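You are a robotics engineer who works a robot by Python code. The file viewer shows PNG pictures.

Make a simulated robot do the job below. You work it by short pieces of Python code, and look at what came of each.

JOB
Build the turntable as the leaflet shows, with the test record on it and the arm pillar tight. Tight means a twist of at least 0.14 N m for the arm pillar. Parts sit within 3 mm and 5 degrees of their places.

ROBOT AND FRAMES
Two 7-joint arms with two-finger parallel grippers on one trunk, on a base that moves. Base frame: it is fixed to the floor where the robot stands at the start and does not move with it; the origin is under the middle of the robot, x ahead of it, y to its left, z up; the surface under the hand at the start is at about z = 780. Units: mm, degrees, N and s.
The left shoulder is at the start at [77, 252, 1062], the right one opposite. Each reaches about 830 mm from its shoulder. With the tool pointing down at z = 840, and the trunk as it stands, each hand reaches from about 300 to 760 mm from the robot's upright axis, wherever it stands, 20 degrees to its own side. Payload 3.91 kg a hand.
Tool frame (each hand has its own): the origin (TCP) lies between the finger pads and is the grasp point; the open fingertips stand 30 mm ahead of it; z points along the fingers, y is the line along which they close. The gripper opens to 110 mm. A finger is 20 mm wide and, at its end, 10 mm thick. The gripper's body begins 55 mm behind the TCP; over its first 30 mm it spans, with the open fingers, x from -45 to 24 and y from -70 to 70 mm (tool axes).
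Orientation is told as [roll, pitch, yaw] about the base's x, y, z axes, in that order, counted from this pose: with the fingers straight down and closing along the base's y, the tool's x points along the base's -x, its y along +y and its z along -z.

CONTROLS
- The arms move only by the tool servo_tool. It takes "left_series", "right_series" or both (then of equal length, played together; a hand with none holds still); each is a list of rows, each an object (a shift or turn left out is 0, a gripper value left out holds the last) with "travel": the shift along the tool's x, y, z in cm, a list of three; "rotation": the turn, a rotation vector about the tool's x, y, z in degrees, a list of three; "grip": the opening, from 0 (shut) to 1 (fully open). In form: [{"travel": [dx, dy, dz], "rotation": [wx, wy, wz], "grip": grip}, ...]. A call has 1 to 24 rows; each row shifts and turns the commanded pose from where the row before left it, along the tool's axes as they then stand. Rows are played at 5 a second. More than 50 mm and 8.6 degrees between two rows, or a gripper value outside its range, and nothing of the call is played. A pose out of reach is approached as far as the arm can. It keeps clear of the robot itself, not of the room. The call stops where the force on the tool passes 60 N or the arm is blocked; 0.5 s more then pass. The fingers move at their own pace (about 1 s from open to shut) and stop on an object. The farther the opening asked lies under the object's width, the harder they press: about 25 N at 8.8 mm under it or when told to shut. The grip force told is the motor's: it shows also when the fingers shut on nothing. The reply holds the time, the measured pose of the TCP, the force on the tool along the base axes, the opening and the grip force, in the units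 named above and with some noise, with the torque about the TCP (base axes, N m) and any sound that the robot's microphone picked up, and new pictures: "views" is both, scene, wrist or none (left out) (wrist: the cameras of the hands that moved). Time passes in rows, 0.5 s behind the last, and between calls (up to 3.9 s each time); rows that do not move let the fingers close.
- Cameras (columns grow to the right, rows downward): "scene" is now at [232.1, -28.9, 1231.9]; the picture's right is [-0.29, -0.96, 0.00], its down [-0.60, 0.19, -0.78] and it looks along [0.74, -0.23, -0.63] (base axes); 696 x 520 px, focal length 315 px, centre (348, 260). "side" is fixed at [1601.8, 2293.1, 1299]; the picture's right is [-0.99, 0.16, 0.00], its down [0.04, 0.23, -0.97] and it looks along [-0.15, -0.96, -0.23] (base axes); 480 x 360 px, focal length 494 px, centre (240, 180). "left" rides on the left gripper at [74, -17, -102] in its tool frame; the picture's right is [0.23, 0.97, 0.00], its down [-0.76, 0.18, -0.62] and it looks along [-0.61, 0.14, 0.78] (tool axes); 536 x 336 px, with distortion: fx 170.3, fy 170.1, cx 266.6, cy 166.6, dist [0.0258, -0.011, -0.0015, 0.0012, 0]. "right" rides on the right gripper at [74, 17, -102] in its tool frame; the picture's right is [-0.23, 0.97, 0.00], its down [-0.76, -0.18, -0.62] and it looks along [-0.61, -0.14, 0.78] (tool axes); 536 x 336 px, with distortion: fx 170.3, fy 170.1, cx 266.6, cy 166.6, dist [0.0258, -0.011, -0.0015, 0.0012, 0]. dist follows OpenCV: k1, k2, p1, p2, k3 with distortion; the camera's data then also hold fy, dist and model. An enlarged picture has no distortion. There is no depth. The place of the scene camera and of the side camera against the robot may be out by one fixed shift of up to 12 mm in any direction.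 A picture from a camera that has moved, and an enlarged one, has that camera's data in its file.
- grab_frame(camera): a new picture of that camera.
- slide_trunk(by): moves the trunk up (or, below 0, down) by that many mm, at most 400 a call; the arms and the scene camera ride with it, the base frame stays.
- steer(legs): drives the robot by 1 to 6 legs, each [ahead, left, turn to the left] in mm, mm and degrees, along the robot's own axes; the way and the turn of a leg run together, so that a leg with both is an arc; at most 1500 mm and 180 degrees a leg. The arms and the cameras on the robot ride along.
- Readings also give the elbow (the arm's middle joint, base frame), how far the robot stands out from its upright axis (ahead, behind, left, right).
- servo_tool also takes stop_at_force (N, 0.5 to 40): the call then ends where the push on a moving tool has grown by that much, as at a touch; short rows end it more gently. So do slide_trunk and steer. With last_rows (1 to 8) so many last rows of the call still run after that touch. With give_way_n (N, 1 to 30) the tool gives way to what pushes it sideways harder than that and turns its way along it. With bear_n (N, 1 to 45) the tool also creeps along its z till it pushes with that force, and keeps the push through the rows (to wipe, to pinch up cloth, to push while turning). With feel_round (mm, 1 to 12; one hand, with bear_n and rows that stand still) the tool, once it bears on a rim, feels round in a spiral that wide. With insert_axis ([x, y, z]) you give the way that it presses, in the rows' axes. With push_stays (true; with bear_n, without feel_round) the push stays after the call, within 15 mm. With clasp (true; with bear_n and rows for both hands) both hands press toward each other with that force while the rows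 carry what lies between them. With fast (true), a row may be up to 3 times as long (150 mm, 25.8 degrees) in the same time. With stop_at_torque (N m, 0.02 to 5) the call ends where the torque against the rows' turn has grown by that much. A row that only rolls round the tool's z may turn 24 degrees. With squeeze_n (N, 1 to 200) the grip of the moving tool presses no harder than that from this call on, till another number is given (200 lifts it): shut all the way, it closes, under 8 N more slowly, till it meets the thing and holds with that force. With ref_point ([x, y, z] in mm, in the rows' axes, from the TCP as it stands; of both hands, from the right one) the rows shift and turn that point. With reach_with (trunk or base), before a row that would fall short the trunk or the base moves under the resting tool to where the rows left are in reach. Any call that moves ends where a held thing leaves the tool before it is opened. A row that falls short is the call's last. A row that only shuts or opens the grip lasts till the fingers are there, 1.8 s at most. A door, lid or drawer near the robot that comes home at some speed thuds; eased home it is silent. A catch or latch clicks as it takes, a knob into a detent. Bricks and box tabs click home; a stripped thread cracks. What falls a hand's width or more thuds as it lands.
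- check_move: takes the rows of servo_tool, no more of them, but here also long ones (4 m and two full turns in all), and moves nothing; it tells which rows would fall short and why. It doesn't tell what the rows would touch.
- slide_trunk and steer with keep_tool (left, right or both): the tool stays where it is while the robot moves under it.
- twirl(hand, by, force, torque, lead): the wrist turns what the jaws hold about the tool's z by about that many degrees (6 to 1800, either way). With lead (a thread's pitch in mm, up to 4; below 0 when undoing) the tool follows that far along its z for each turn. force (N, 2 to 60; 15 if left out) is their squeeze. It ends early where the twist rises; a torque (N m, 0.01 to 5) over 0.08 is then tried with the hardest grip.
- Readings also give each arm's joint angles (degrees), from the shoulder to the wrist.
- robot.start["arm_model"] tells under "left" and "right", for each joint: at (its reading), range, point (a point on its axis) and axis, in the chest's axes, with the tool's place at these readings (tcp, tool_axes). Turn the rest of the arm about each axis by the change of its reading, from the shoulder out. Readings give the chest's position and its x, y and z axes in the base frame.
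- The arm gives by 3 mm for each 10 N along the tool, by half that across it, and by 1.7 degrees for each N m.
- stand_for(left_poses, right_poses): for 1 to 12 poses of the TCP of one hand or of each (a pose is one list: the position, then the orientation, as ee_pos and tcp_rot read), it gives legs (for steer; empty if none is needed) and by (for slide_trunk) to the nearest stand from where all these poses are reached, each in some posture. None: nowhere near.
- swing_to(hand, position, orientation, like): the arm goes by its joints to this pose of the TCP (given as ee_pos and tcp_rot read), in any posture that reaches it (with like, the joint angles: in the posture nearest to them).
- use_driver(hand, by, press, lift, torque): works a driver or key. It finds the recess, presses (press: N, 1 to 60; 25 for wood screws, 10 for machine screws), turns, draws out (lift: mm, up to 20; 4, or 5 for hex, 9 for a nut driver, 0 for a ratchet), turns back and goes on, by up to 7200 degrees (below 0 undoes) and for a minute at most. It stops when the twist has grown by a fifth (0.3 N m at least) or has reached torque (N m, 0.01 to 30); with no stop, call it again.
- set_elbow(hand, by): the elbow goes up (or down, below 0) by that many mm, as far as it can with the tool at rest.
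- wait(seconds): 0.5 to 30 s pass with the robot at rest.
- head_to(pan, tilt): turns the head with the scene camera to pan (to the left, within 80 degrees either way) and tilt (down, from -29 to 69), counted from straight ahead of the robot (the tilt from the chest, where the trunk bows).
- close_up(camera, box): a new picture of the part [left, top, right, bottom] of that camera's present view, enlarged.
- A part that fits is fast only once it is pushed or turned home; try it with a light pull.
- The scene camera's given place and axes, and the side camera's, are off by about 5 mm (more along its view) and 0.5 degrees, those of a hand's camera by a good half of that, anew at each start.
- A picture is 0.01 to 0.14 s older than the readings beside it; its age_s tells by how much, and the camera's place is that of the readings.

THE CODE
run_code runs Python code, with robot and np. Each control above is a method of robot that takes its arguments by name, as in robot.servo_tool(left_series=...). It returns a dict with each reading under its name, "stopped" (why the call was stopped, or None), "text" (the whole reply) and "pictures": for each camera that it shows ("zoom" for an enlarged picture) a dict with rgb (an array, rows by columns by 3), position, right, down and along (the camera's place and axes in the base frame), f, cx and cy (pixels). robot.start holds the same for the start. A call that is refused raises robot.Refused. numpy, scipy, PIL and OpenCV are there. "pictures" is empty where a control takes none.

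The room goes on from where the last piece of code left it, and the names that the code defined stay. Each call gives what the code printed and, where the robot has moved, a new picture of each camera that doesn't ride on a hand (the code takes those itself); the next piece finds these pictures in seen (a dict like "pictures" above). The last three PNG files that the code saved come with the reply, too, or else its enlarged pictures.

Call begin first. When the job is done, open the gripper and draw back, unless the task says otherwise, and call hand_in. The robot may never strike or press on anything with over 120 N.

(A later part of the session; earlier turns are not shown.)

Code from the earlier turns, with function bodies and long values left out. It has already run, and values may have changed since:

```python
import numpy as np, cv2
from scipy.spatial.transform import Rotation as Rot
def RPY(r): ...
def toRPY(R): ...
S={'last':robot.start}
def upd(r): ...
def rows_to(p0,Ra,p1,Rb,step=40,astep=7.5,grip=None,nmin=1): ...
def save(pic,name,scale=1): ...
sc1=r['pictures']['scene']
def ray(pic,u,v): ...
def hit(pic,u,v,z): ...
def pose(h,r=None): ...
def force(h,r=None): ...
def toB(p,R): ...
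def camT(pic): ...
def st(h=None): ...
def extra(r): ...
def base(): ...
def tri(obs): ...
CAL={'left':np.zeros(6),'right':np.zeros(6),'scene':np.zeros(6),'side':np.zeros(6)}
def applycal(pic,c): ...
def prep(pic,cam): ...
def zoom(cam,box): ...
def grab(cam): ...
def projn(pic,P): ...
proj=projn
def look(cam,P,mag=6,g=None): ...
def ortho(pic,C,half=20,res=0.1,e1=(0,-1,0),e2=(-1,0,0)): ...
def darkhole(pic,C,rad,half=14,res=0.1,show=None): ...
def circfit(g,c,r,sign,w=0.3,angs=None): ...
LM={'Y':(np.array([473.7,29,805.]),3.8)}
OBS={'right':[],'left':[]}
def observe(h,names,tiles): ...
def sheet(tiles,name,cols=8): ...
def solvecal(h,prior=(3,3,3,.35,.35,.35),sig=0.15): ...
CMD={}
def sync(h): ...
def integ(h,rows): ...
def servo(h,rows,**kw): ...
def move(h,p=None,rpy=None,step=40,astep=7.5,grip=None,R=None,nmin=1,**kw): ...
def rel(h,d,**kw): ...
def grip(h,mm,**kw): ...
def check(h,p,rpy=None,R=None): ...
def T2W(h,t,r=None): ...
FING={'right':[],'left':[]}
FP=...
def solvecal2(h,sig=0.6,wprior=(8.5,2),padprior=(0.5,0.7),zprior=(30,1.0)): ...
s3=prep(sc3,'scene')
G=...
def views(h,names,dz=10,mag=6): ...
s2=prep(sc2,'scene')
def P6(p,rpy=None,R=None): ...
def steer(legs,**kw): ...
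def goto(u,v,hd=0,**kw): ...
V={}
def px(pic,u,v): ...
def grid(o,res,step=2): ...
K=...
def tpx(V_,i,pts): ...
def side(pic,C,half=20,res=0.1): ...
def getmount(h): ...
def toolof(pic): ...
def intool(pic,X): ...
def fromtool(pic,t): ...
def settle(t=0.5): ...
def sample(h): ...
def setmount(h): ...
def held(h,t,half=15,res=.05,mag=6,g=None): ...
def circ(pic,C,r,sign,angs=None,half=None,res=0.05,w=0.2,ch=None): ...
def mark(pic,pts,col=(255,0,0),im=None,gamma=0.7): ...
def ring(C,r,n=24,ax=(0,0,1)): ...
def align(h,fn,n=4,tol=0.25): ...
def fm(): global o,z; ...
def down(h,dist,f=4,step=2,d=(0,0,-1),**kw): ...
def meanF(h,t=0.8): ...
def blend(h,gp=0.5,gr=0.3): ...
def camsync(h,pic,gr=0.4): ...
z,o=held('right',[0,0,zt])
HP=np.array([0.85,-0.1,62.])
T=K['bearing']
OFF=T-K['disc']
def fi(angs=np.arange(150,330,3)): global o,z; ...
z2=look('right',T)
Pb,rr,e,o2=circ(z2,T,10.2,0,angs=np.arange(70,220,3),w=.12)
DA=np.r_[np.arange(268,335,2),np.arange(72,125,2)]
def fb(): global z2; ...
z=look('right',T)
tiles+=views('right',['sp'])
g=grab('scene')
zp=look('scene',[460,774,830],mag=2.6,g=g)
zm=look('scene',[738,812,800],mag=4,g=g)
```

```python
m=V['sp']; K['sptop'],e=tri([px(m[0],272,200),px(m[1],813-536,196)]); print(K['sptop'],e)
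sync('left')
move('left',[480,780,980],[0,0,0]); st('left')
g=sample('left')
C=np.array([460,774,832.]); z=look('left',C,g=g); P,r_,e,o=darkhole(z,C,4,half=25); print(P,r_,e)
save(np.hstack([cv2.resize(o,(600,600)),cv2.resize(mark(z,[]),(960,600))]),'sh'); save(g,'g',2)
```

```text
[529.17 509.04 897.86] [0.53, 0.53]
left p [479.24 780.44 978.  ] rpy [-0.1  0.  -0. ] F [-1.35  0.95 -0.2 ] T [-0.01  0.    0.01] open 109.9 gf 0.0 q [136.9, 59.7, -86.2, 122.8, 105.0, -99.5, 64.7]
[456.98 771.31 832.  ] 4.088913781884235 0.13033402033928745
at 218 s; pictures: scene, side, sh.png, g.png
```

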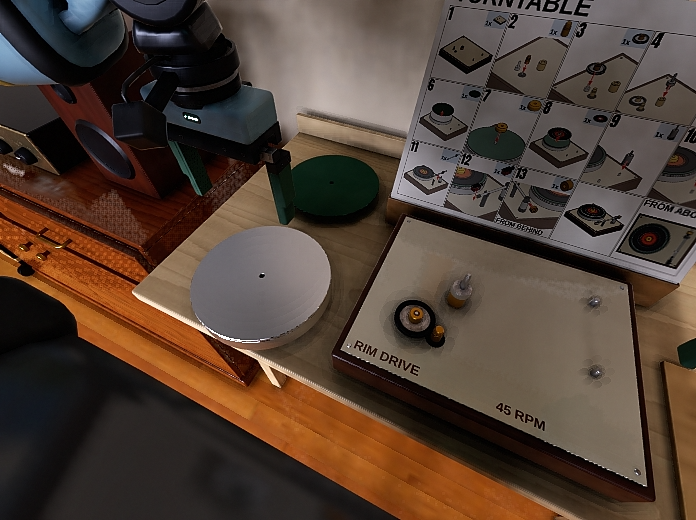

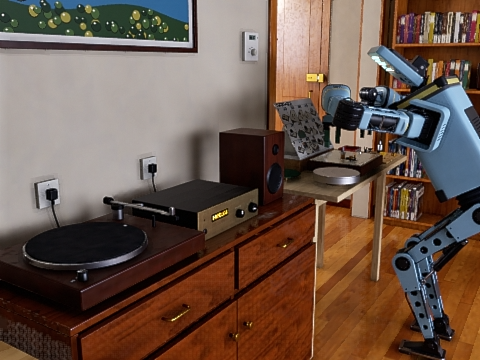

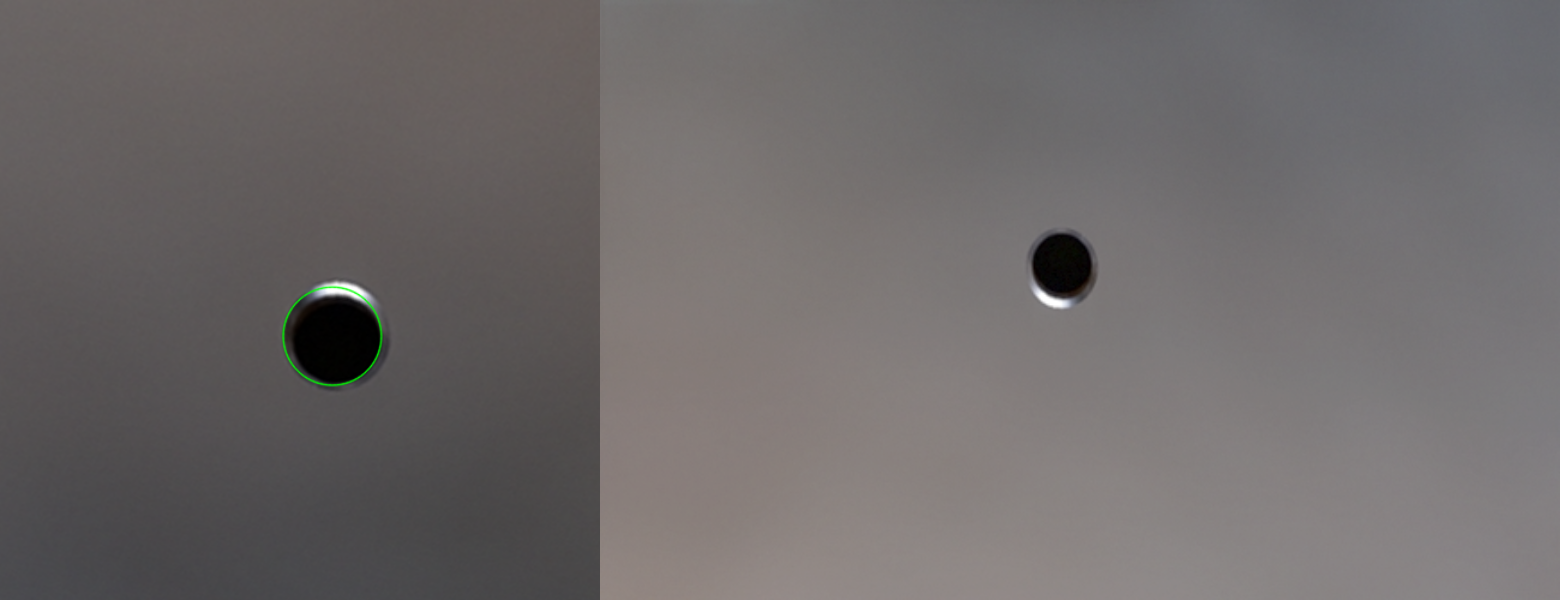

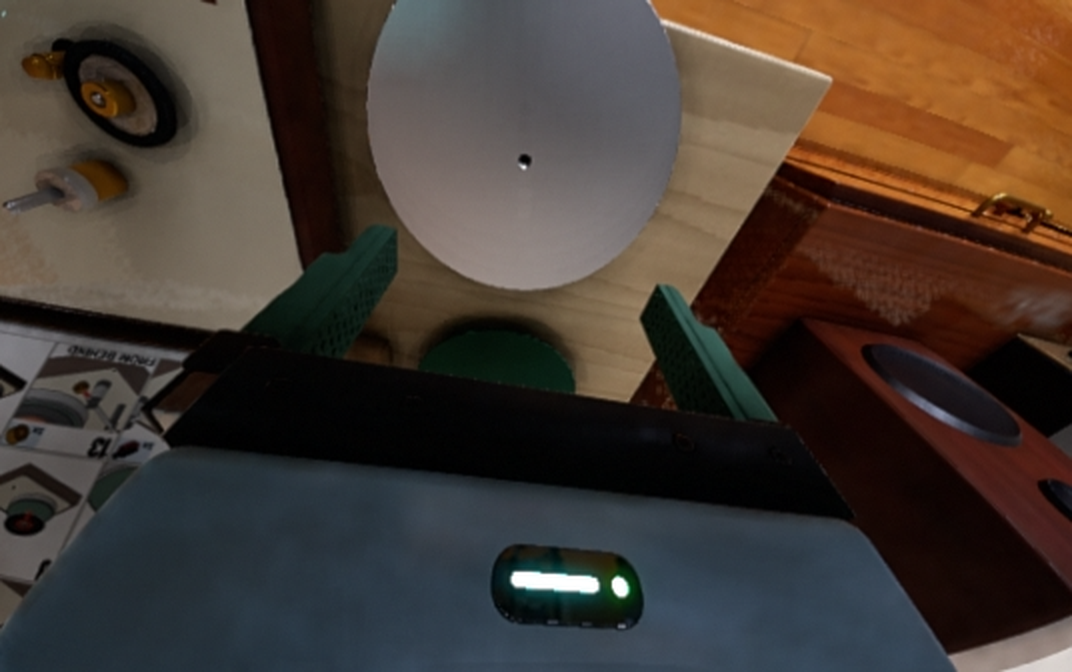

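```python
def blob(pic,C,half=15,res=0.05,rad=3.7,frac=0.3):
    o=ortho(pic,C,half,res); g=cv2.GaussianBlur(o.astype(np.float32).mean(-1),(0,0),2); n=g.shape[0]
    valid=cv2.erode((o.sum(-1)>0).astype(np.uint8)|1,np.ones((3,3)))
    med=np.median(g); m=(g<frac*med).astype(np.uint8)
    k,lab,stt,cen=cv2.connectedComponentsWithStats(m); a0=np.pi*(rad/res)**2
    i=1+np.argmin(np.abs(np.log(stt[1:,4]/a0))+0.002*np.linalg.norm(cen[1:]-n/2,axis=1)); c=cen[i]; r=np.sqrt(stt[i,4]/np.pi)
    P=np.array(C,float)+np.array([-(c[1]-(n-1)/2),-(c[0]-(n-1)/2),0])*res
    o=o.copy(); cv2.circle(o,(int(c[0]*16),int(c[1]*16)),int(r*16),(0,255,0),1,cv2.LINE_AA,4)
    return P,r*res,o
C=np.array([457,771,831.]); tiles=[]; OBS['left']=[]
for p,rpy in [([460,770,905],[0,0,0]),([460,770,905],[0,0,-60]),([460,770,905],[0,0,45]),([460,770,905],[0,0,90]),([460,770,905],[0,0,135]),([460,770,905],[0,0,180]),([460,770,960],[0,0,90]),([450,770,915],[0,-25,45]),([440,770,905],[0,-25,0]),([460,800,915],[-25,0,0]),([480,740,915],[15,10,0]),([460,770,990],[0,0,0]),([460,770,885],[0,0,0]),([460,770,885],[0,0,30])]:
    move('left',p,rpy); g=sample('left'); z=look('left',C,g=g); P,r_,o=blob(z,C); print(P,round(r_,3),pose('left')[0])
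    OBS['left'].append(dict(n='P',pic=z,uv=proj(z,P),r=r_,P=P,dist0=z['position'][2]-P[2])); tiles.append(cv2.resize(o,(150,150),interpolation=cv2.INTER_AREA))
sheet(tiles,'sh1',7)
setmount('left')
move('left',[500,770,900],[0,0,0])
tiles=[];FING['left']=[]
for op in [110,60,20]:
    grip('left',op); settle(); o=S['last']['left_opening']; g=grab('left')
    for s in (-1,1):
        z=look('left',fromtool(g,[0,s*(o/2+2),25]),g=g); FING['left'].append(dict(pic=z,op=o,s=s))
        tiles.append(cv2.resize(mark(z,[fromtool(z,[sx*9.33,s*(o/2+.67),30.6]) for sx in(-1,1)],gamma=.6),(536,336)))
sheet(tiles,'sh',2)
```

```text
[457.2  771.29 831.  ] 3.657 [461.74 767.49 907.2 ]
[456.46 773.59 831.  ] 3.69 [461.65 769.13 904.  ]
[459.34 770.96 831.  ] 3.602 [460.96 771.44 903.7 ]
[462.27 770.86 831.  ] 3.612 [461.34 769.79 906.1 ]
  >> left hand out of reach, approached as far as the arm can: row 4 (row 4: joint 1, 7 at its end (1 is at the shoulder); short by 1.0 mm and 6.0 degrees)
[460.54 771.95 831.  ] 3.685 [461.15 771.22 904.3 ]
  >> left hand out of reach, approached as far as the arm can: row 1 (row 1: joint 1, 7 at its end (1 is at the shoulder); short by 1.0 mm and 6.0 degrees)
[461.52 771.89 831.  ] 3.705 [463.38 771.7  905.8 ]
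[461.4  771.95 831.  ] 3.62 [459.57 769.84 959.1 ]
[459.1  769.47 831.  ] 3.585 [449.88 770.16 913.5 ]
  >> left hand out of reach, approached as far as the arm can: row 2 (row 2: joint 4 at its end (1 is at the shoulder); short by 3.0 mm and 6.0 degrees)
[459.24 769.99 831.  ] 3.598 [449.88 770.16 912.6 ]
[457.51 772.6  831.  ] 3.737 [461.19 800.13 916.2 ]
[456.45 770.11 831.  ] 3.575 [481.81 738.16 914.5 ]
[457.12 771.23 831.  ] 3.656 [459.58 768.92 991.  ]
[457.16 770.62 831.  ] 3.65 [458.59 768.06 887.7 ]
[459.06 769.92 831.  ] 3.621 [460.3  768.09 887.3 ]
[  73.67  -16.74 -101.84] [0.82 0.95 0.81] 15
at 251 s; pictures: scene, side, sh1.png, sh.png
```

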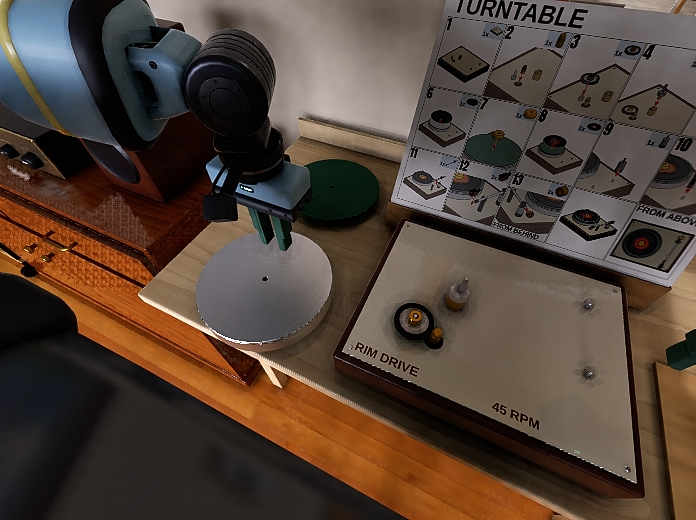

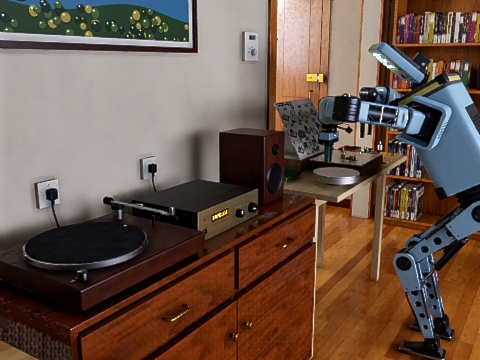

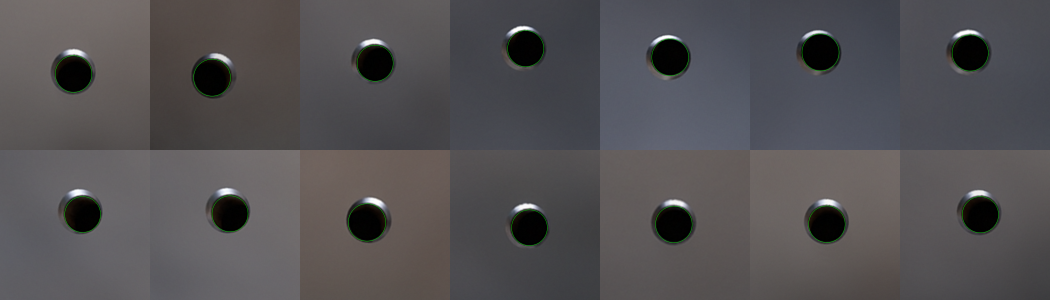

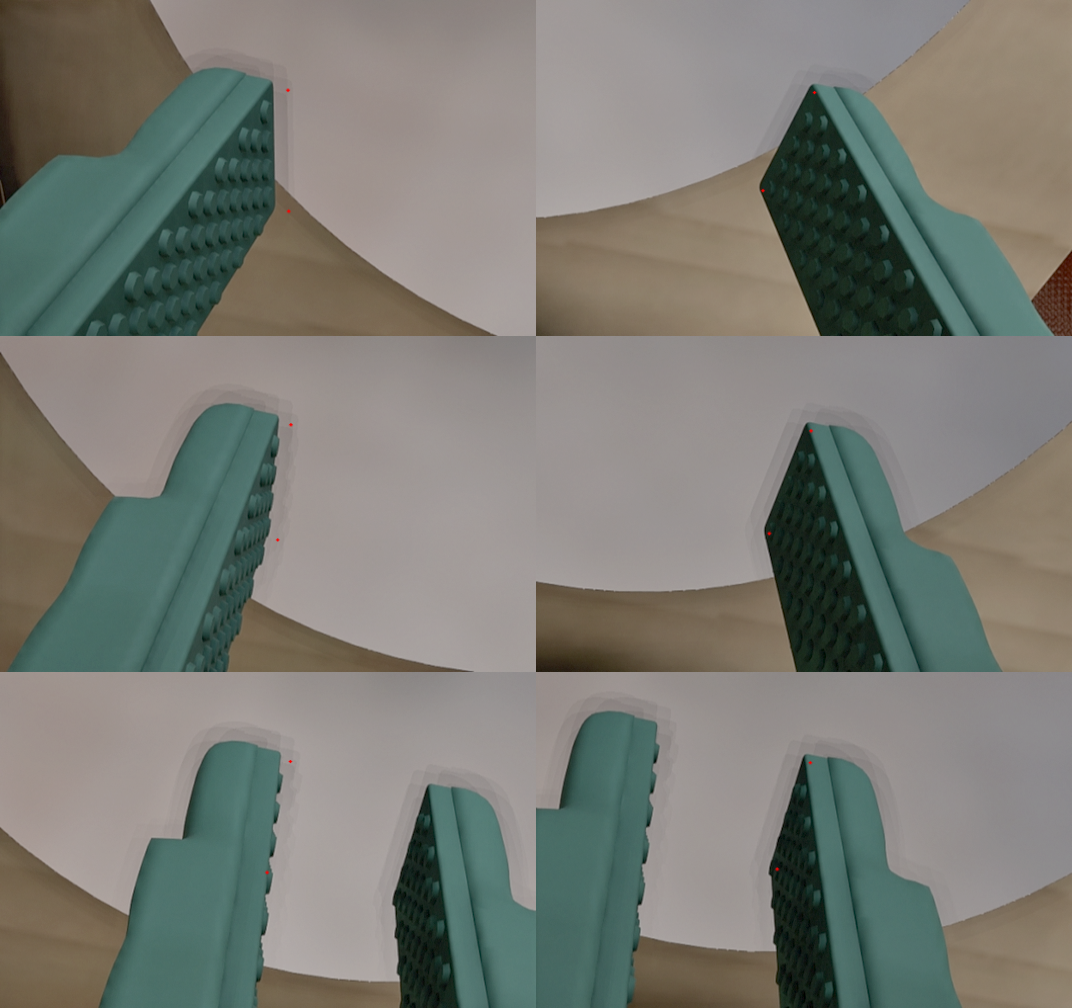

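```python
FP['left']=[(0,1,273,80),(0,-1,275,206),(1,1,276.5,84),(1,-1,223,187),(2,1,278.5,79),(3,1,271.5,86),(3,-1,228.5,194),(4,1,280,80),(5,1,269,82),(5,-1,234.5,194)]
for f in FING['left']: f['pose']=toolof(f['pic'])
LM['P']=(C.copy(),3.65)
x=solvecal2('left',wprior=(9.33,.15),padprior=(.67,.2),zprior=(30.6,.4))
CAL['left']=x[:6].copy(); K['platter']=x[9:12].copy()
grip('left',110); move('left',[500,770,960],[0,0,0]); settle(); g=grab('left'); camsync('left',g)
zz=look('left',K['platter'],g=g,mag=1.6); save(grid(ortho(zz,K['platter']+[0,0,1],110,.25),.25,10),'sh1')
print(circ(zz,K['platter']+[0,0,1],95,0,angs=np.arange(150,390,3),res=.2,half=110,w=.06)[:3])
move('left',[660,812,960],[0,0,0]); settle(); g=grab('left'); camsync('left',g); st('left')
zm1=look('left',[738,812,800],g=g,mag=2); zm1h=look('left',[738,812,800],g=g); save(mark(zm1,[]),'sh2',2)
```

```text
x [  1.11   0.72   1.92  -0.     0.02   0.13   9.53  30.48   0.76 459.26 772.96 829.09   3.66] 
sd [0.52 0.56 0.59 0.19 0.18 0.11 0.08 0.37 0.13 0.21 0.21 0.58 0.02]
res [0.3  0.4  0.49 1.27 0.96 0.04 0.72 0.61 1.03 0.65 1.33 0.51 0.6  0.8 ]
fres [0.12 0.12 0.07 0.12 0.04 0.14 0.14 0.05 0.16 0.18]
(array([459.96, 772.79, 830.09]), np.float64(99.04522661106367), np.float64(0.16019343862510027))
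left p [662.9  815.02 960.  ] rpy [0.1 0.  0.1] F [ 0.12  0.77 -0.1 ] T [ 0.02  0.02 -0.01] open 109.6 gf 0.0 q [138.3, 41.6, -101.4, 78.0, 101.8, -92.1, 35.6]
at 256 s; pictures: scene, side, sh1.png, sh2.png
```

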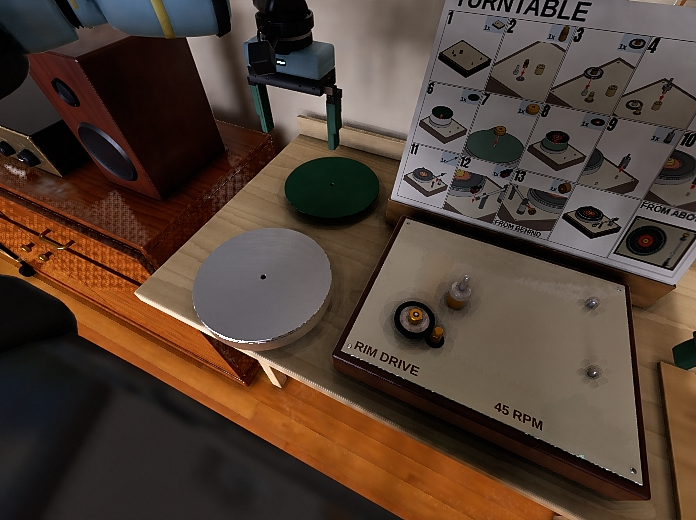

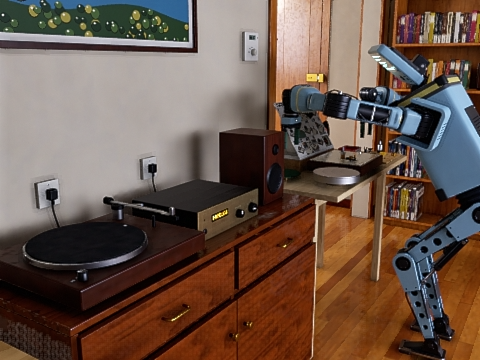

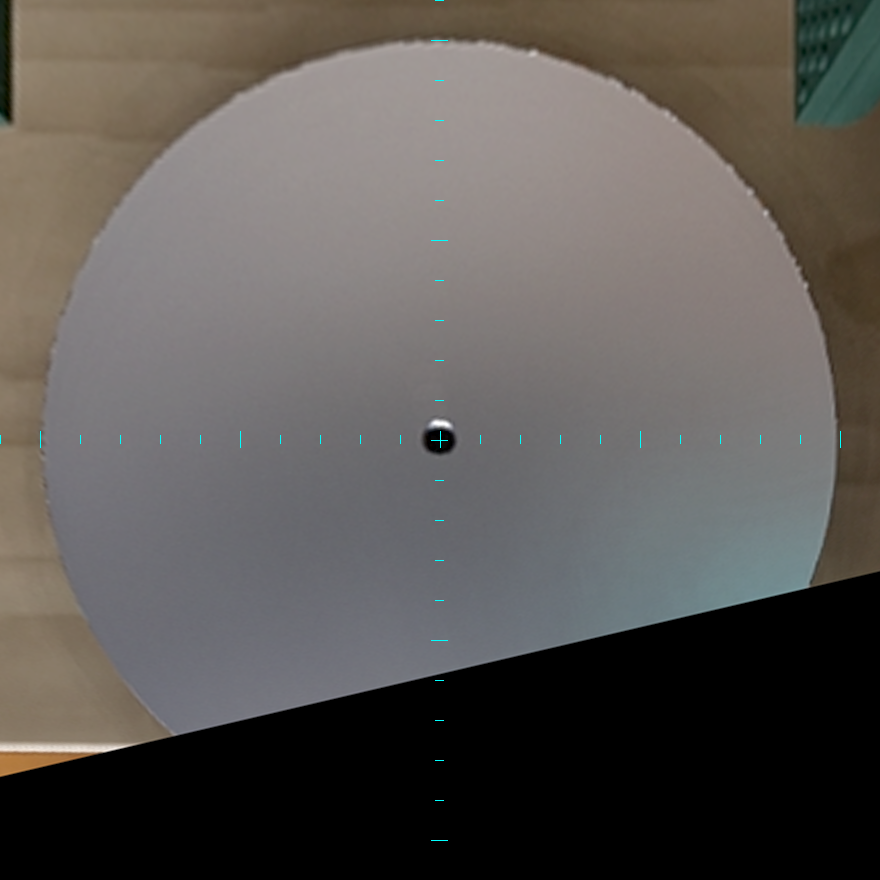

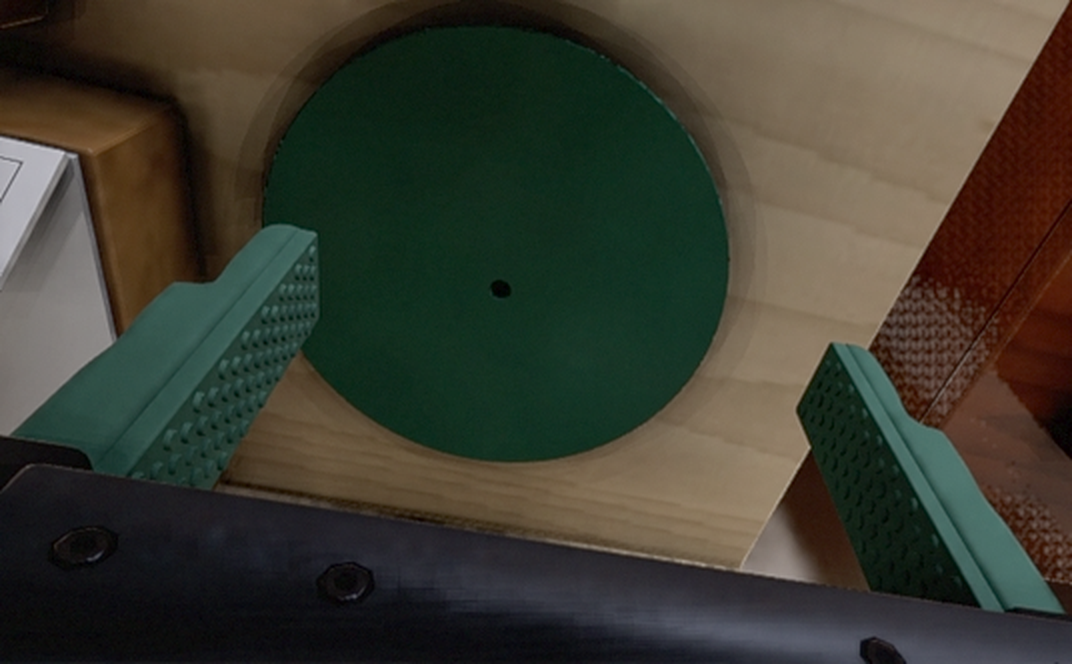

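```python
print(circ(zm1,[738,812,802],97,0,res=.2,half=120,w=.1)[:3])
move('left',[480,800,980],[0,0,0])
goto(60,640)
upd(robot.head_to(pan=0,tilt=55))
SP=K['sptop']; G['sp']=np.array([529.5,508.8,880]); V['spL']=[];G['spL']=G['sp']
move('left',[510,600,960],[0,0,-90]); st('left'); tiles=views('left',['spL']); camsync('left',V['spL'][-1])
move('left',[480,600,960],[0,0,-30]); tiles+=views('left',['spL'])
move('left',[500,850,950],[0,0,-115],grip=70/110); st('left')
move('right',[500,520,950],[0,0,0],grip=70/110); tiles+=views('right',['sp']); camsync('right',V['sp'][-1])
move('right',[520,480,950],[0,0,65]); tiles+=views('right',['sp']); st('right')
sheet(tiles,'sh',2)
```

```text
(array([735.59, 811.27, 802.  ]), np.float64(95.18846210829375), np.float64(1.9242999651577977))
  !! cmd-meas [0.51 5.82 0.6 ] 0.3743054840229829
base [ 56.17 640.05   0.  ]
left p [508.39 600.27 960.1 ] rpy [ -0.2   0.3 -90. ] F [-0.25 -0.48 -0.4 ] T [0.01 0.01 0.  ] open 109.6 gf 0.0 q [135.6, 7.5, -91.0, 93.5, 103.6, -90.3, -4.1]
  !! cmd-meas [-5.01 -0.94  1.7 ] 0.31622772989363496
left p [505.01 850.94 948.3 ] rpy [   0.3    0.1 -115. ] F [-0.86 -0.08  1.2 ] T [ 0.02  0.01 -0.01] open 69.6 gf 0.0 q [134.3, 50.1, -90.7, 118.3, 100.6, -93.7, -46.5]
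right p [520.34 481.35 950.  ] rpy [ 0.  -0.3 65. ] F [ 0.31 -0.66  0.3 ] T [-0.02  0.01 -0.03] open 70.0 gf 0.2 q [125.1, 38.9, -79.1, 112.5, -83.2, 100.6, -170.6]
at 274 s; pictures: scene, side, sh.png
```

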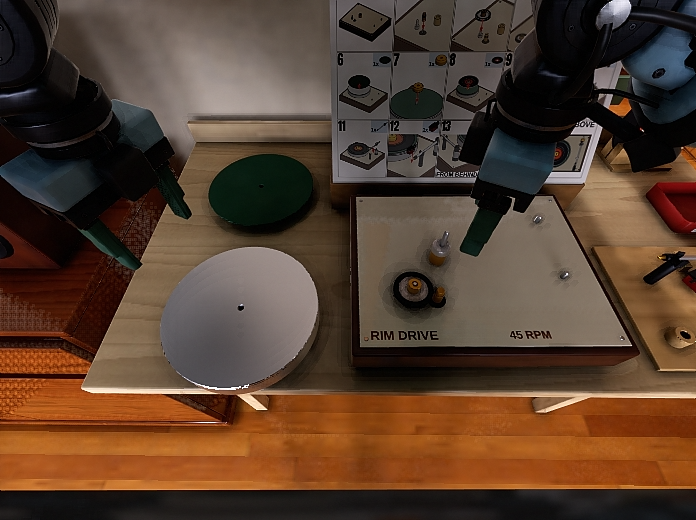

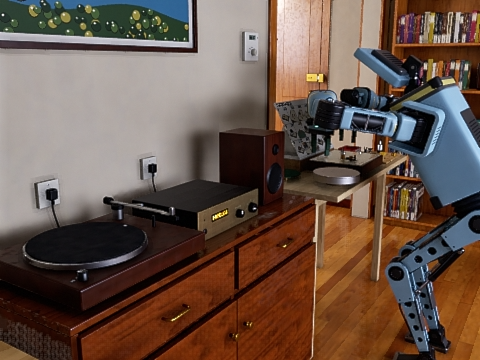

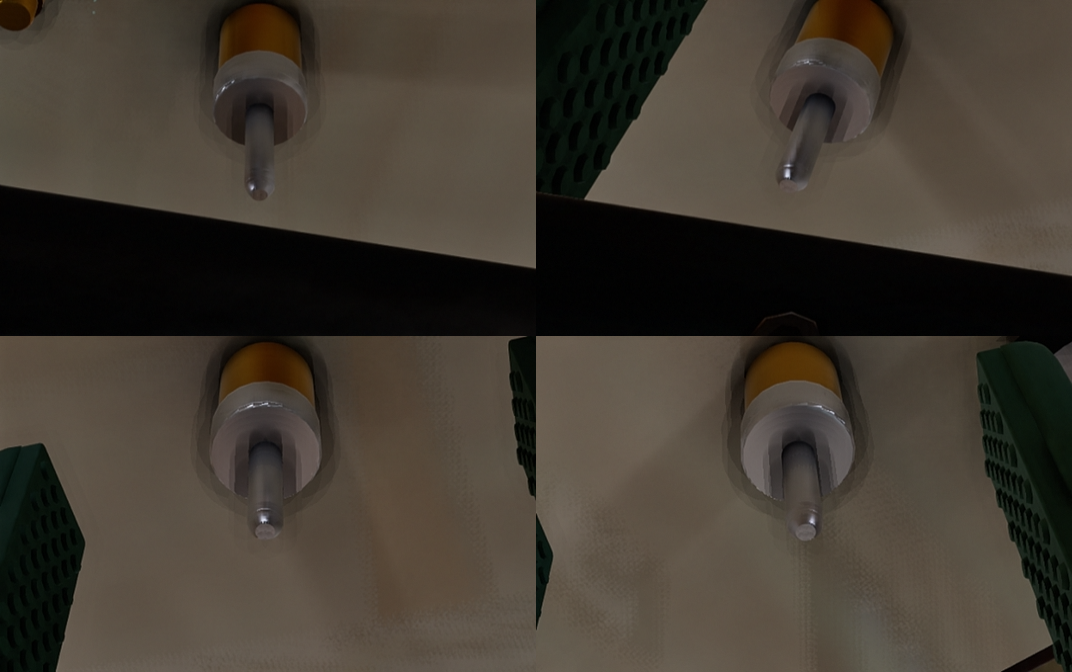

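```python
m=V['spL']; n_=V['sp']
ob=[px(m[0],260,194),px(m[1],790-536,185),px(n_[2],266,530-336),px(n_[3],806-536,532-336),px(n_[0],272,200),px(n_[1],813-536,196)]
X,e=tri(ob); print(X,e); print([hit(*o,X[2]) for o in ob]); K['sptop']=X
s1=prep(sc1,'scene')
print('BL',tri([(s3,160,213),(s2,384,196)]),'BR',tri([(s3,391,212),(s2,556,287),(s1,247,205)]))
print('TL',tri([(s3,125,16),(s2,444,69)]),'TR',tri([(s3,396,15),(s2,677,106),(s1,222,13)]))
def clasp_poses(C,psi,d,z):
    o=Rot.from_euler('z',psi,degrees=True).as_matrix()@np.array([-1.,0,0])
    c=np.array([C[0],C[1],z]); return {'right':(c+o*d,RPY([0,0,psi])),'left':(c-o*d,RPY([0,0,psi-180]))}
def rows2(cur,tg,step=40,astep=7.5,nmin=1):
    n=max(len(rows_to(*cur[h],*tg[h],step,astep,None,nmin)) for h in tg)
    return {h+'_series':rows_to(*cur[h],*tg[h],step,astep,None,n) for h in tg}
def check2(seq):
    cur=dict(CMD); al={'left_series':[],'right_series':[]}
    for tg in seq:
        rr=rows2(cur,tg,step=150,astep=30)
        for k in al: al[k]+=rr[k]
        cur=tg
    r=robot.check_move(**al); print(len(al['left_series']),r['text'])
PL=np.array([459.5,772.9,830.]); PSI_C=45
check2([clasp_poses(PL,PSI_C,110,950),clasp_poses(PL,PSI_C,103,836),clasp_poses(PL,PSI_C,103,945),clasp_poses(X,PSI_C,103,945),clasp_poses(X,PSI_C,103,882)])
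```

```text
[528.8  508.8  898.11] [1.4, 1.32, 1.04, 1.13, 0.83, 0.38]
[array([527.39, 508.75, 898.11]), array([527.2 , 509.61, 898.11]), array([529.98, 508.36, 898.11]), array([530.  , 508.86, 898.11]), array([529.64, 508.94, 898.11]), array([528.49, 509.01, 898.11])]
BL (array([700.19, 674.67, 833.9 ]), [1.83, 1.83]) BR (array([678.69, 240.11, 849.84]), [1.2, 2.57, 2.99])
TL (array([ 846.96,  663.78, 1106.23]), [1.73, 1.73]) TR (array([ 834.76,  243.97, 1109.5 ]), [1.24, 2.82, 2.37])
7 every row is in reach
at 274 s; pictures: scene, side
```

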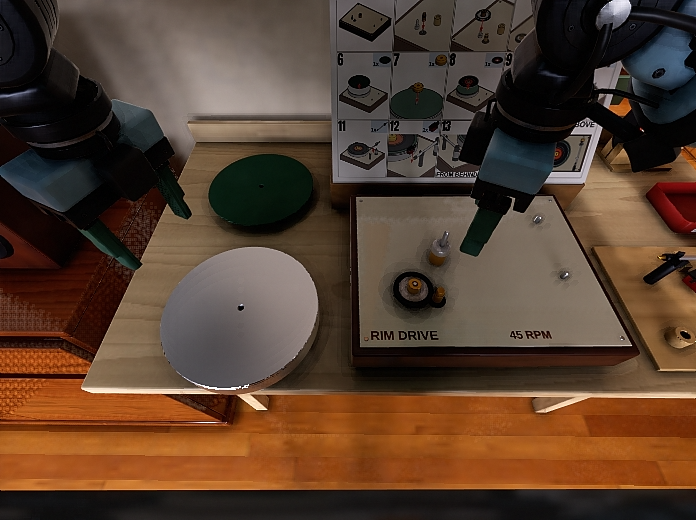

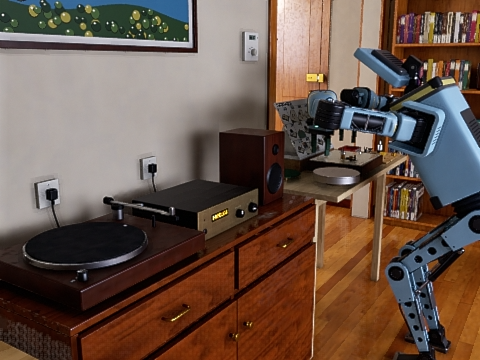

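```python
def servo2(rr,**kw):
    n=len(rr['left_series']); r=None
    for i in range(0,n,24):
        part={k:v[i:i+24] for k,v in rr.items()}
        r=upd(robot.servo_tool(**part,**kw)); extra(r)
        for h in('left','right'): integ(h,part[h+'_series'])
        short='out of reach' in r['text']
        if r['stopped'] or short or any(k in kw for k in('bear_n','give_way_n')): sync('left'); sync('right')
        if r['stopped'] or short: break
    return r
def move2(tg,step=40,astep=7.5,nmin=1,**kw): return servo2(rows2(CMD,tg,step,astep,nmin),**kw)
def rel2(dl,dr=None,**kw):
    dr=dl if dr is None else dr
    return move2({'left':(CMD['left'][0]+np.array(dl,float),CMD['left'][1]),'right':(CMD['right'][0]+np.array(dr,float),CMD['right'][1])},**kw)
def csync2():
    settle()
    for h in('left','right'): camsync(h,grab(h))
csync2()
SP=K['sptop']
move2(clasp_poses(SP,45,103,985)); csync2()
ZS={'left':[],'right':[]}; tiles=[]
for zz in (985,975,980):
    move2(clasp_poses(SP,45,103,zz)); settle()
    for h in ('left','right'):
        z=look(h,SP); camsync(h,z); ZS[h].append(z); tiles.append(grid(ortho(z,SP,8,.04),.04,1))
st(); sheet(tiles[0::2]+tiles[1::2],'sh',3)
```

```text
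left p [601.56 579.37 978.4 ] rpy [   0.     0.  -135.1] F [ 0.13 -0.15 -0.4 ] T [ 0.02  0.01 -0.01] open 69.6 gf 0.1 q [134.2, -1.5, -89.4, 65.2, 100.9, -95.3, -67.7]
right p [454.26 437.41 978.9 ] rpy [ 0.2 -0.1 45.3] F [-0.33  0.38  0.3 ] T [-0.01  0.02  0.02] open 70.0 gf 0.1 q [125.9, 49.3, -74.0, 126.3, -76.4, 103.5, -146.3]
at 282 s; pictures: scene, side, sh.png
```

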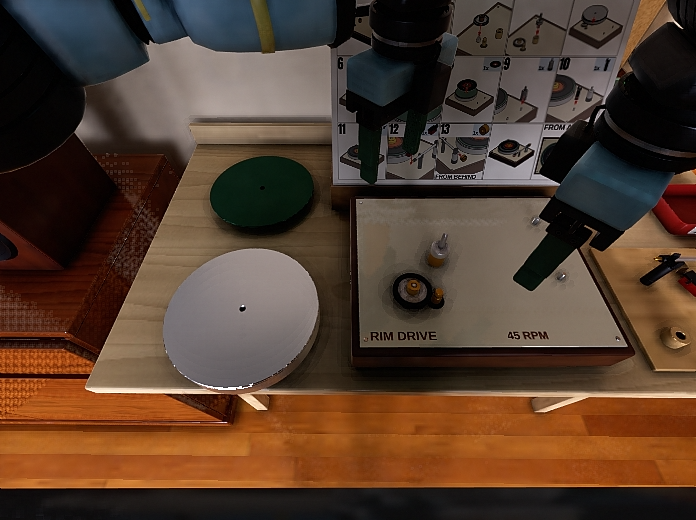

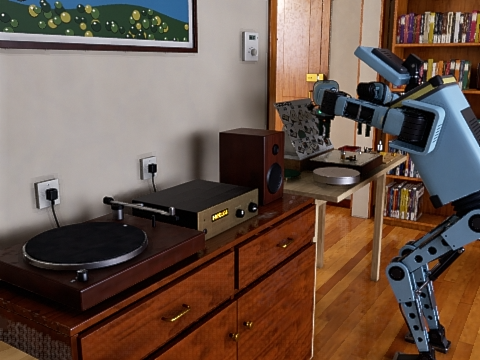

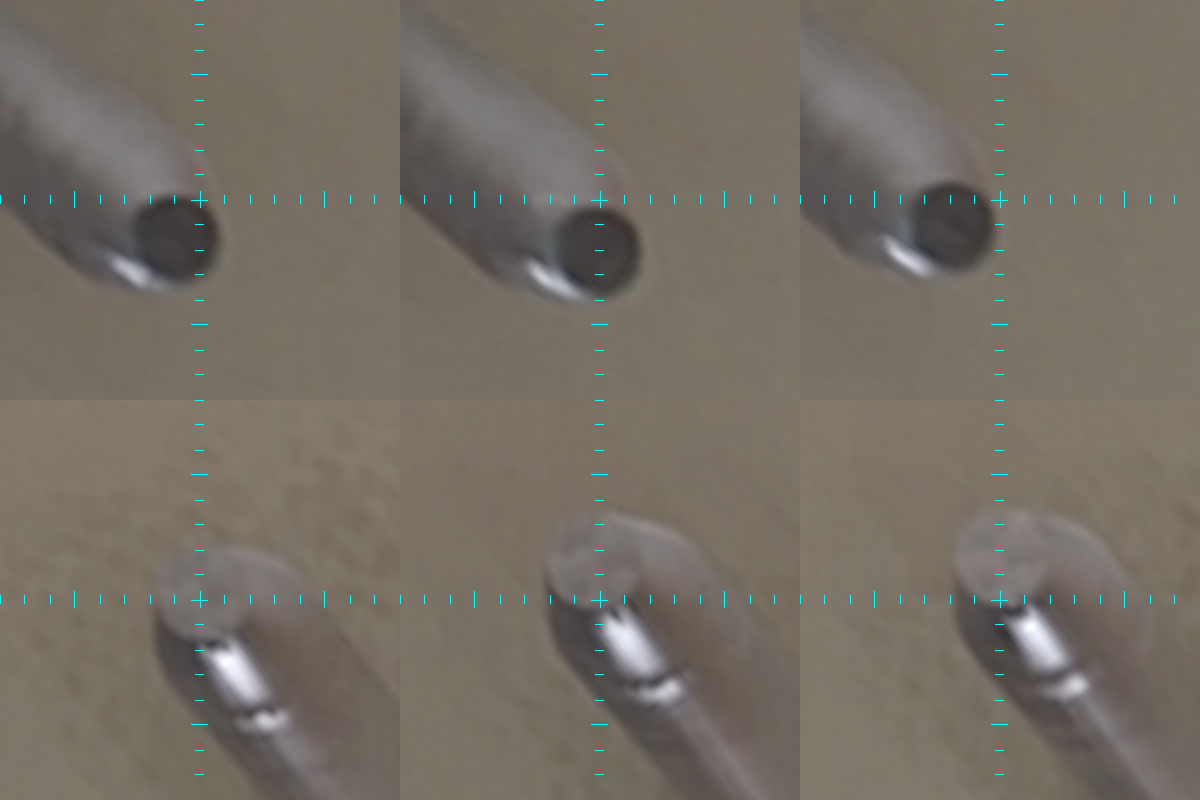

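```python
SPH={'left':np.array([527.3,509.6,898.1]),'right':np.array([529.8,508.8,898.1])}
def cp(CH,psi,d,z): return {h:clasp_poses(CH[h],psi,d,z)[h] for h in('left','right')}
PLH={'left':PL.copy(),'right':PL+[2.4,-0.8,0]}
move2(cp(PLH,45,110,960)); csync2()
est={'left':[],'right':[]}
for zz in (925,915,905):
    move2(cp(PLH,45,110,zz)); settle()
    for h in('left','right'):
        z=look(h,PLH[h]); camsync(h,z); P,r_,o=blob(z,PLH[h]-[0,0,1]); est[h].append(P); print(h,P,r_)
st()
for h in est: PLH[h]=np.r_[np.mean(est[h],0)[:2],830]
print(PLH)
```

```text
left [457.35 772.47 829.  ] 3.5802708161005437
right [459.43 769.93 829.  ] 3.626865871044193
left [458.08 773.19 829.  ] 3.553162796828285
right [460.73 771.31 829.  ] 3.6343181928934616
left [457.94 773.17 829.  ] 3.400032248594095
right [460.22 773.01 829.  ] 3.541722298513498
left p [537.94 850.55 906.1 ] rpy [   0.     0.  -135.1] F [-0.14  0.01  0.2 ] T [-0.    0.04 -0.01] open 69.6 gf 0.0 q [127.1, 47.6, -91.9, 112.0, 94.0, -90.5, -70.8]
right p [383.58 694.77 906.5 ] rpy [-0.   0.2 44.8] F [ 0.24  0.34 -0.1 ] T [-0.    0.04  0.01] open 70.0 gf 0.0 q [125.1, 3.0, -87.8, 113.8, -85.9, 90.9, -113.8]
{'left': array([457.79, 772.94, 830.  ]), 'right': array([460.13, 771.42, 830.  ])}
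at 288 s; pictures: scene, side, 652_zoom.png, 656_zoom.png, 658_zoom.png
```

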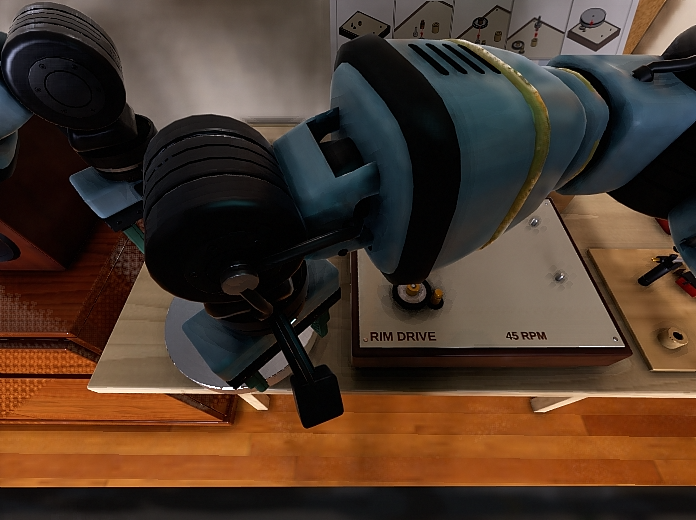

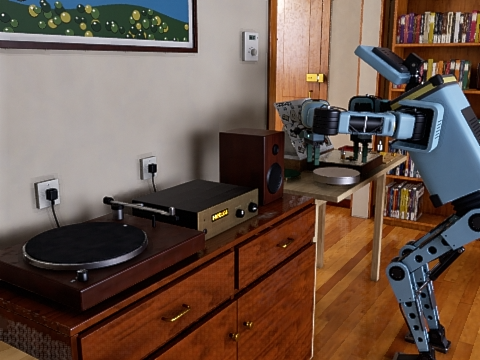

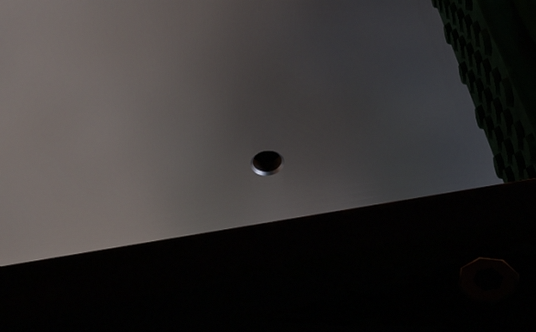

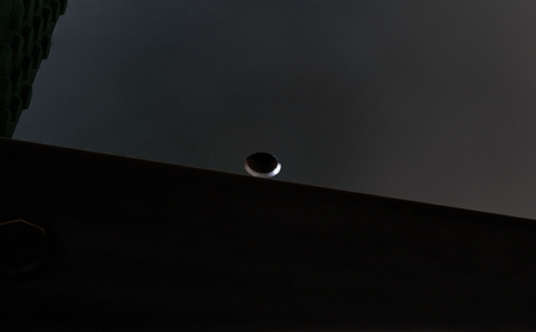

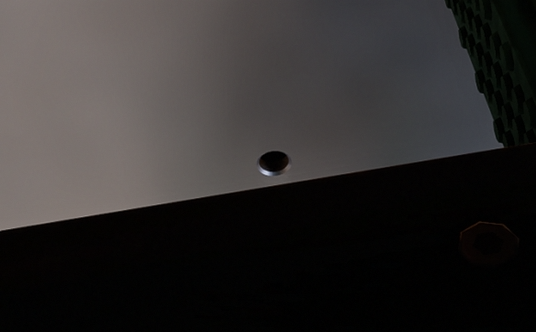

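```python
move2(cp(PLH,45,109,868),step=15); csync2()
move2(cp(PLH,45,109,838),step=5,stop_at_force=5); csync2(); st()
t=[]
for h in('left','right'):
    g=grab(h); z=look(h,fromtool(g,[-5,0,15]),g=g,mag=2.8); t.append(cv2.resize(mark(z,ring(PLH[h],99.5,120)),(804,504)))
    print(h,intool(z,PLH[h]))
sheet(t,'sh',2)
save(zoom('side',[295,135,375,195]),'sh2',1.5)
```

```text
left p [533.6  848.37 837.2 ] rpy [   0.     0.  -135.1] F [ 0.48  0.82 -0.2 ] T [ 0.03  0.01 -0.02] open 69.6 gf 0.0 q [119.7, 47.3, -94.8, 112.4, 86.1, -84.7, -69.8]
right p [381.52 695.76 839.4 ] rpy [ 0.1  0.1 45.2] F [ 0.11 -0.43  1.  ] T [0.05 0.02 0.02] open 70.0 gf 0.1 q [119.2, 2.6, -95.0, 113.5, -94.3, 86.5, -114.0]
left [-106.77    0.28    6.99]
right [-107.29   -0.8     8.71]
at 292 s; pictures: scene, side, sh.png, sh2.png
```

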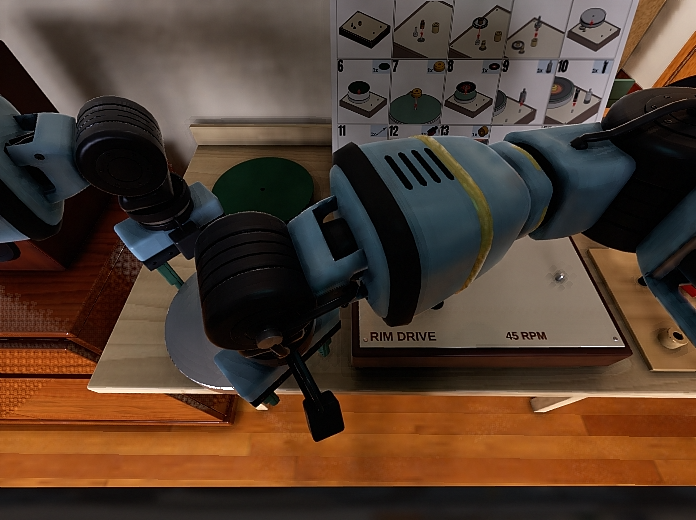

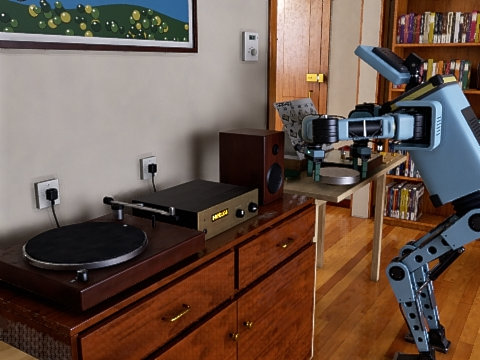

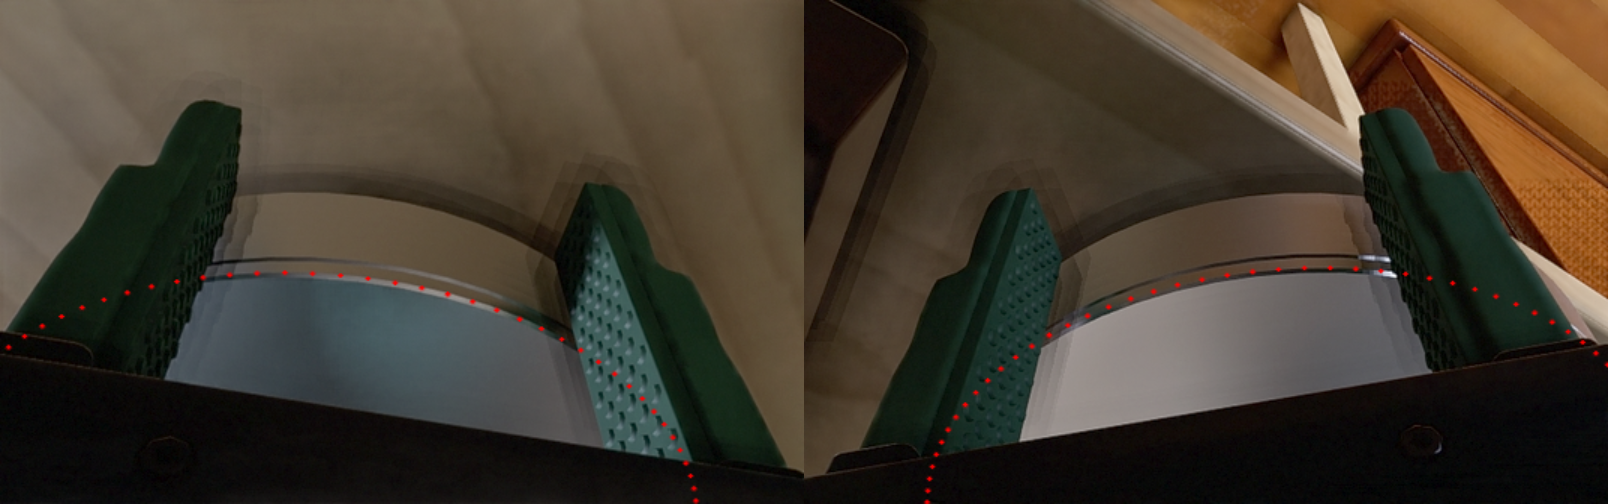

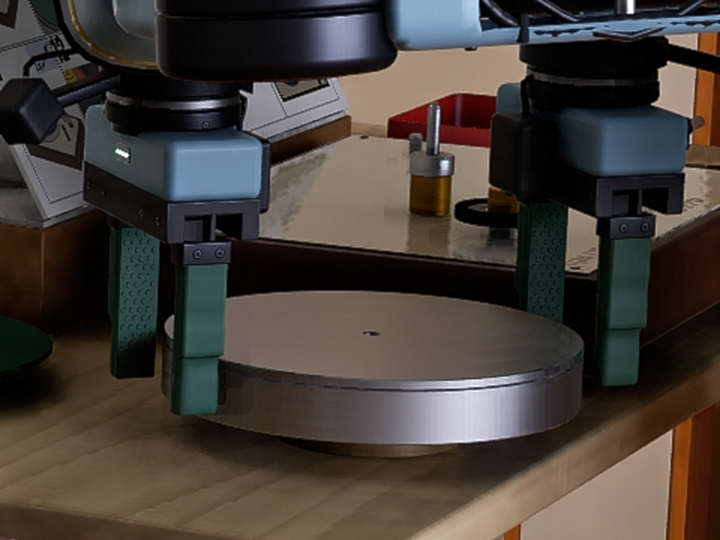

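```python
Z=[{'travel':[0,0,0]}]
r=servo2({'left_series':Z*8,'right_series':Z*8},clasp=True,bear_n=20,ref_point=[-105,0,8]); print(r['text']); st()
r=settle(1); st()
```

```text
clock: 293.3
left_ee_pos: [955.7, 287.9, 837.3]
left_tcp_rot: [-0.1, 0.9, -176.3]
left_ft_force: [18.8, 0.9, -0.2]
left_mean force: [16.31, 1.59, -0.27]
left_ft_torque: [0.01, -0.18, -0.3]
left_opening: 70.0
left_gripper_force: 0.7
left_joint angles: [119.6, 46.9, -94.6, 113.3, 85.3, -85.2, -68.6]
left_elbow: [1015.5, 585.2, 1055.8]
right_ee_pos: [750.3, 275.0, 838.6]
right_tcp_rot: [-0.2, 0.6, 4.1]
right_ft_force: [-18.9, -4.0, 2.9]
right_mean force: [-16.58, -3.26, 3.17]
right_ft_torque: [-0.04, 0.16, 0.11]
right_opening: 70.6
right_gripper_force: 0.8
right_joint angles: [119.2, 1.8, -94.9, 111.9, -93.8, 86.8, -114.8]
right_elbow: [618.7, 1.7, 1051.5]
left joints allow a turn about the tool's z of: [100.0, -240.0]
right joints allow a turn about the tool's z of: [290.0, -50.0]
trunk travel left (down, up): [-332.0, 182.0]
robot x, y, heading: [462.3, 446.1, -41.0]
stands out: [536.0, 310.0, 540.0, 311.0]
chest position: [505.0, 404.9, 1080.1]
chest axes: [[0.6409, -0.5573, -0.5278], [0.6563, 0.7545, 0.0002], [0.3981, -0.3465, 0.8494]]
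head pan, tilt: [0.0, 55.0]
left p [532.4  844.28 837.3 ] rpy [  -0.1    0.9 -135.3] F [13.6  13.01 -0.2 ] T [ 0.13 -0.13 -0.3 ] open 70.0 gf 0.7 q [119.6, 46.9, -94.6, 113.3, 85.3, -85.2, -68.6]
right p [385.84 699.79 838.6 ] rpy [-0.2  0.6 45.1] F [-11.64 -15.42   2.9 ] T [-0.14  0.09  0.11] open 70.6 gf 0.8 q [119.2, 1.8, -94.9, 111.9, -93.8, 86.8, -114.8]
left p [532.25 844.15 836.2 ] rpy [   0.1    1.1 -135. ] F [14.92 13.63 -0.8 ] T [ 0.17 -0.09 -0.24] open 70.0 gf 0.2 q [119.6, 47.0, -94.6, 113.4, 85.2, -85.2, -68.4]
right p [385.98 699.78 838.7 ] rpy [-0.2  0.7 45.3] F [-13.48 -15.43   4.6 ] T [-0.12  0.17  0.17] open 70.6 gf 0.3 q [119.2, 1.8, -94.9, 111.8, -93.7, 86.9, -115.1]
at 294 s; pictures: scene, side
```

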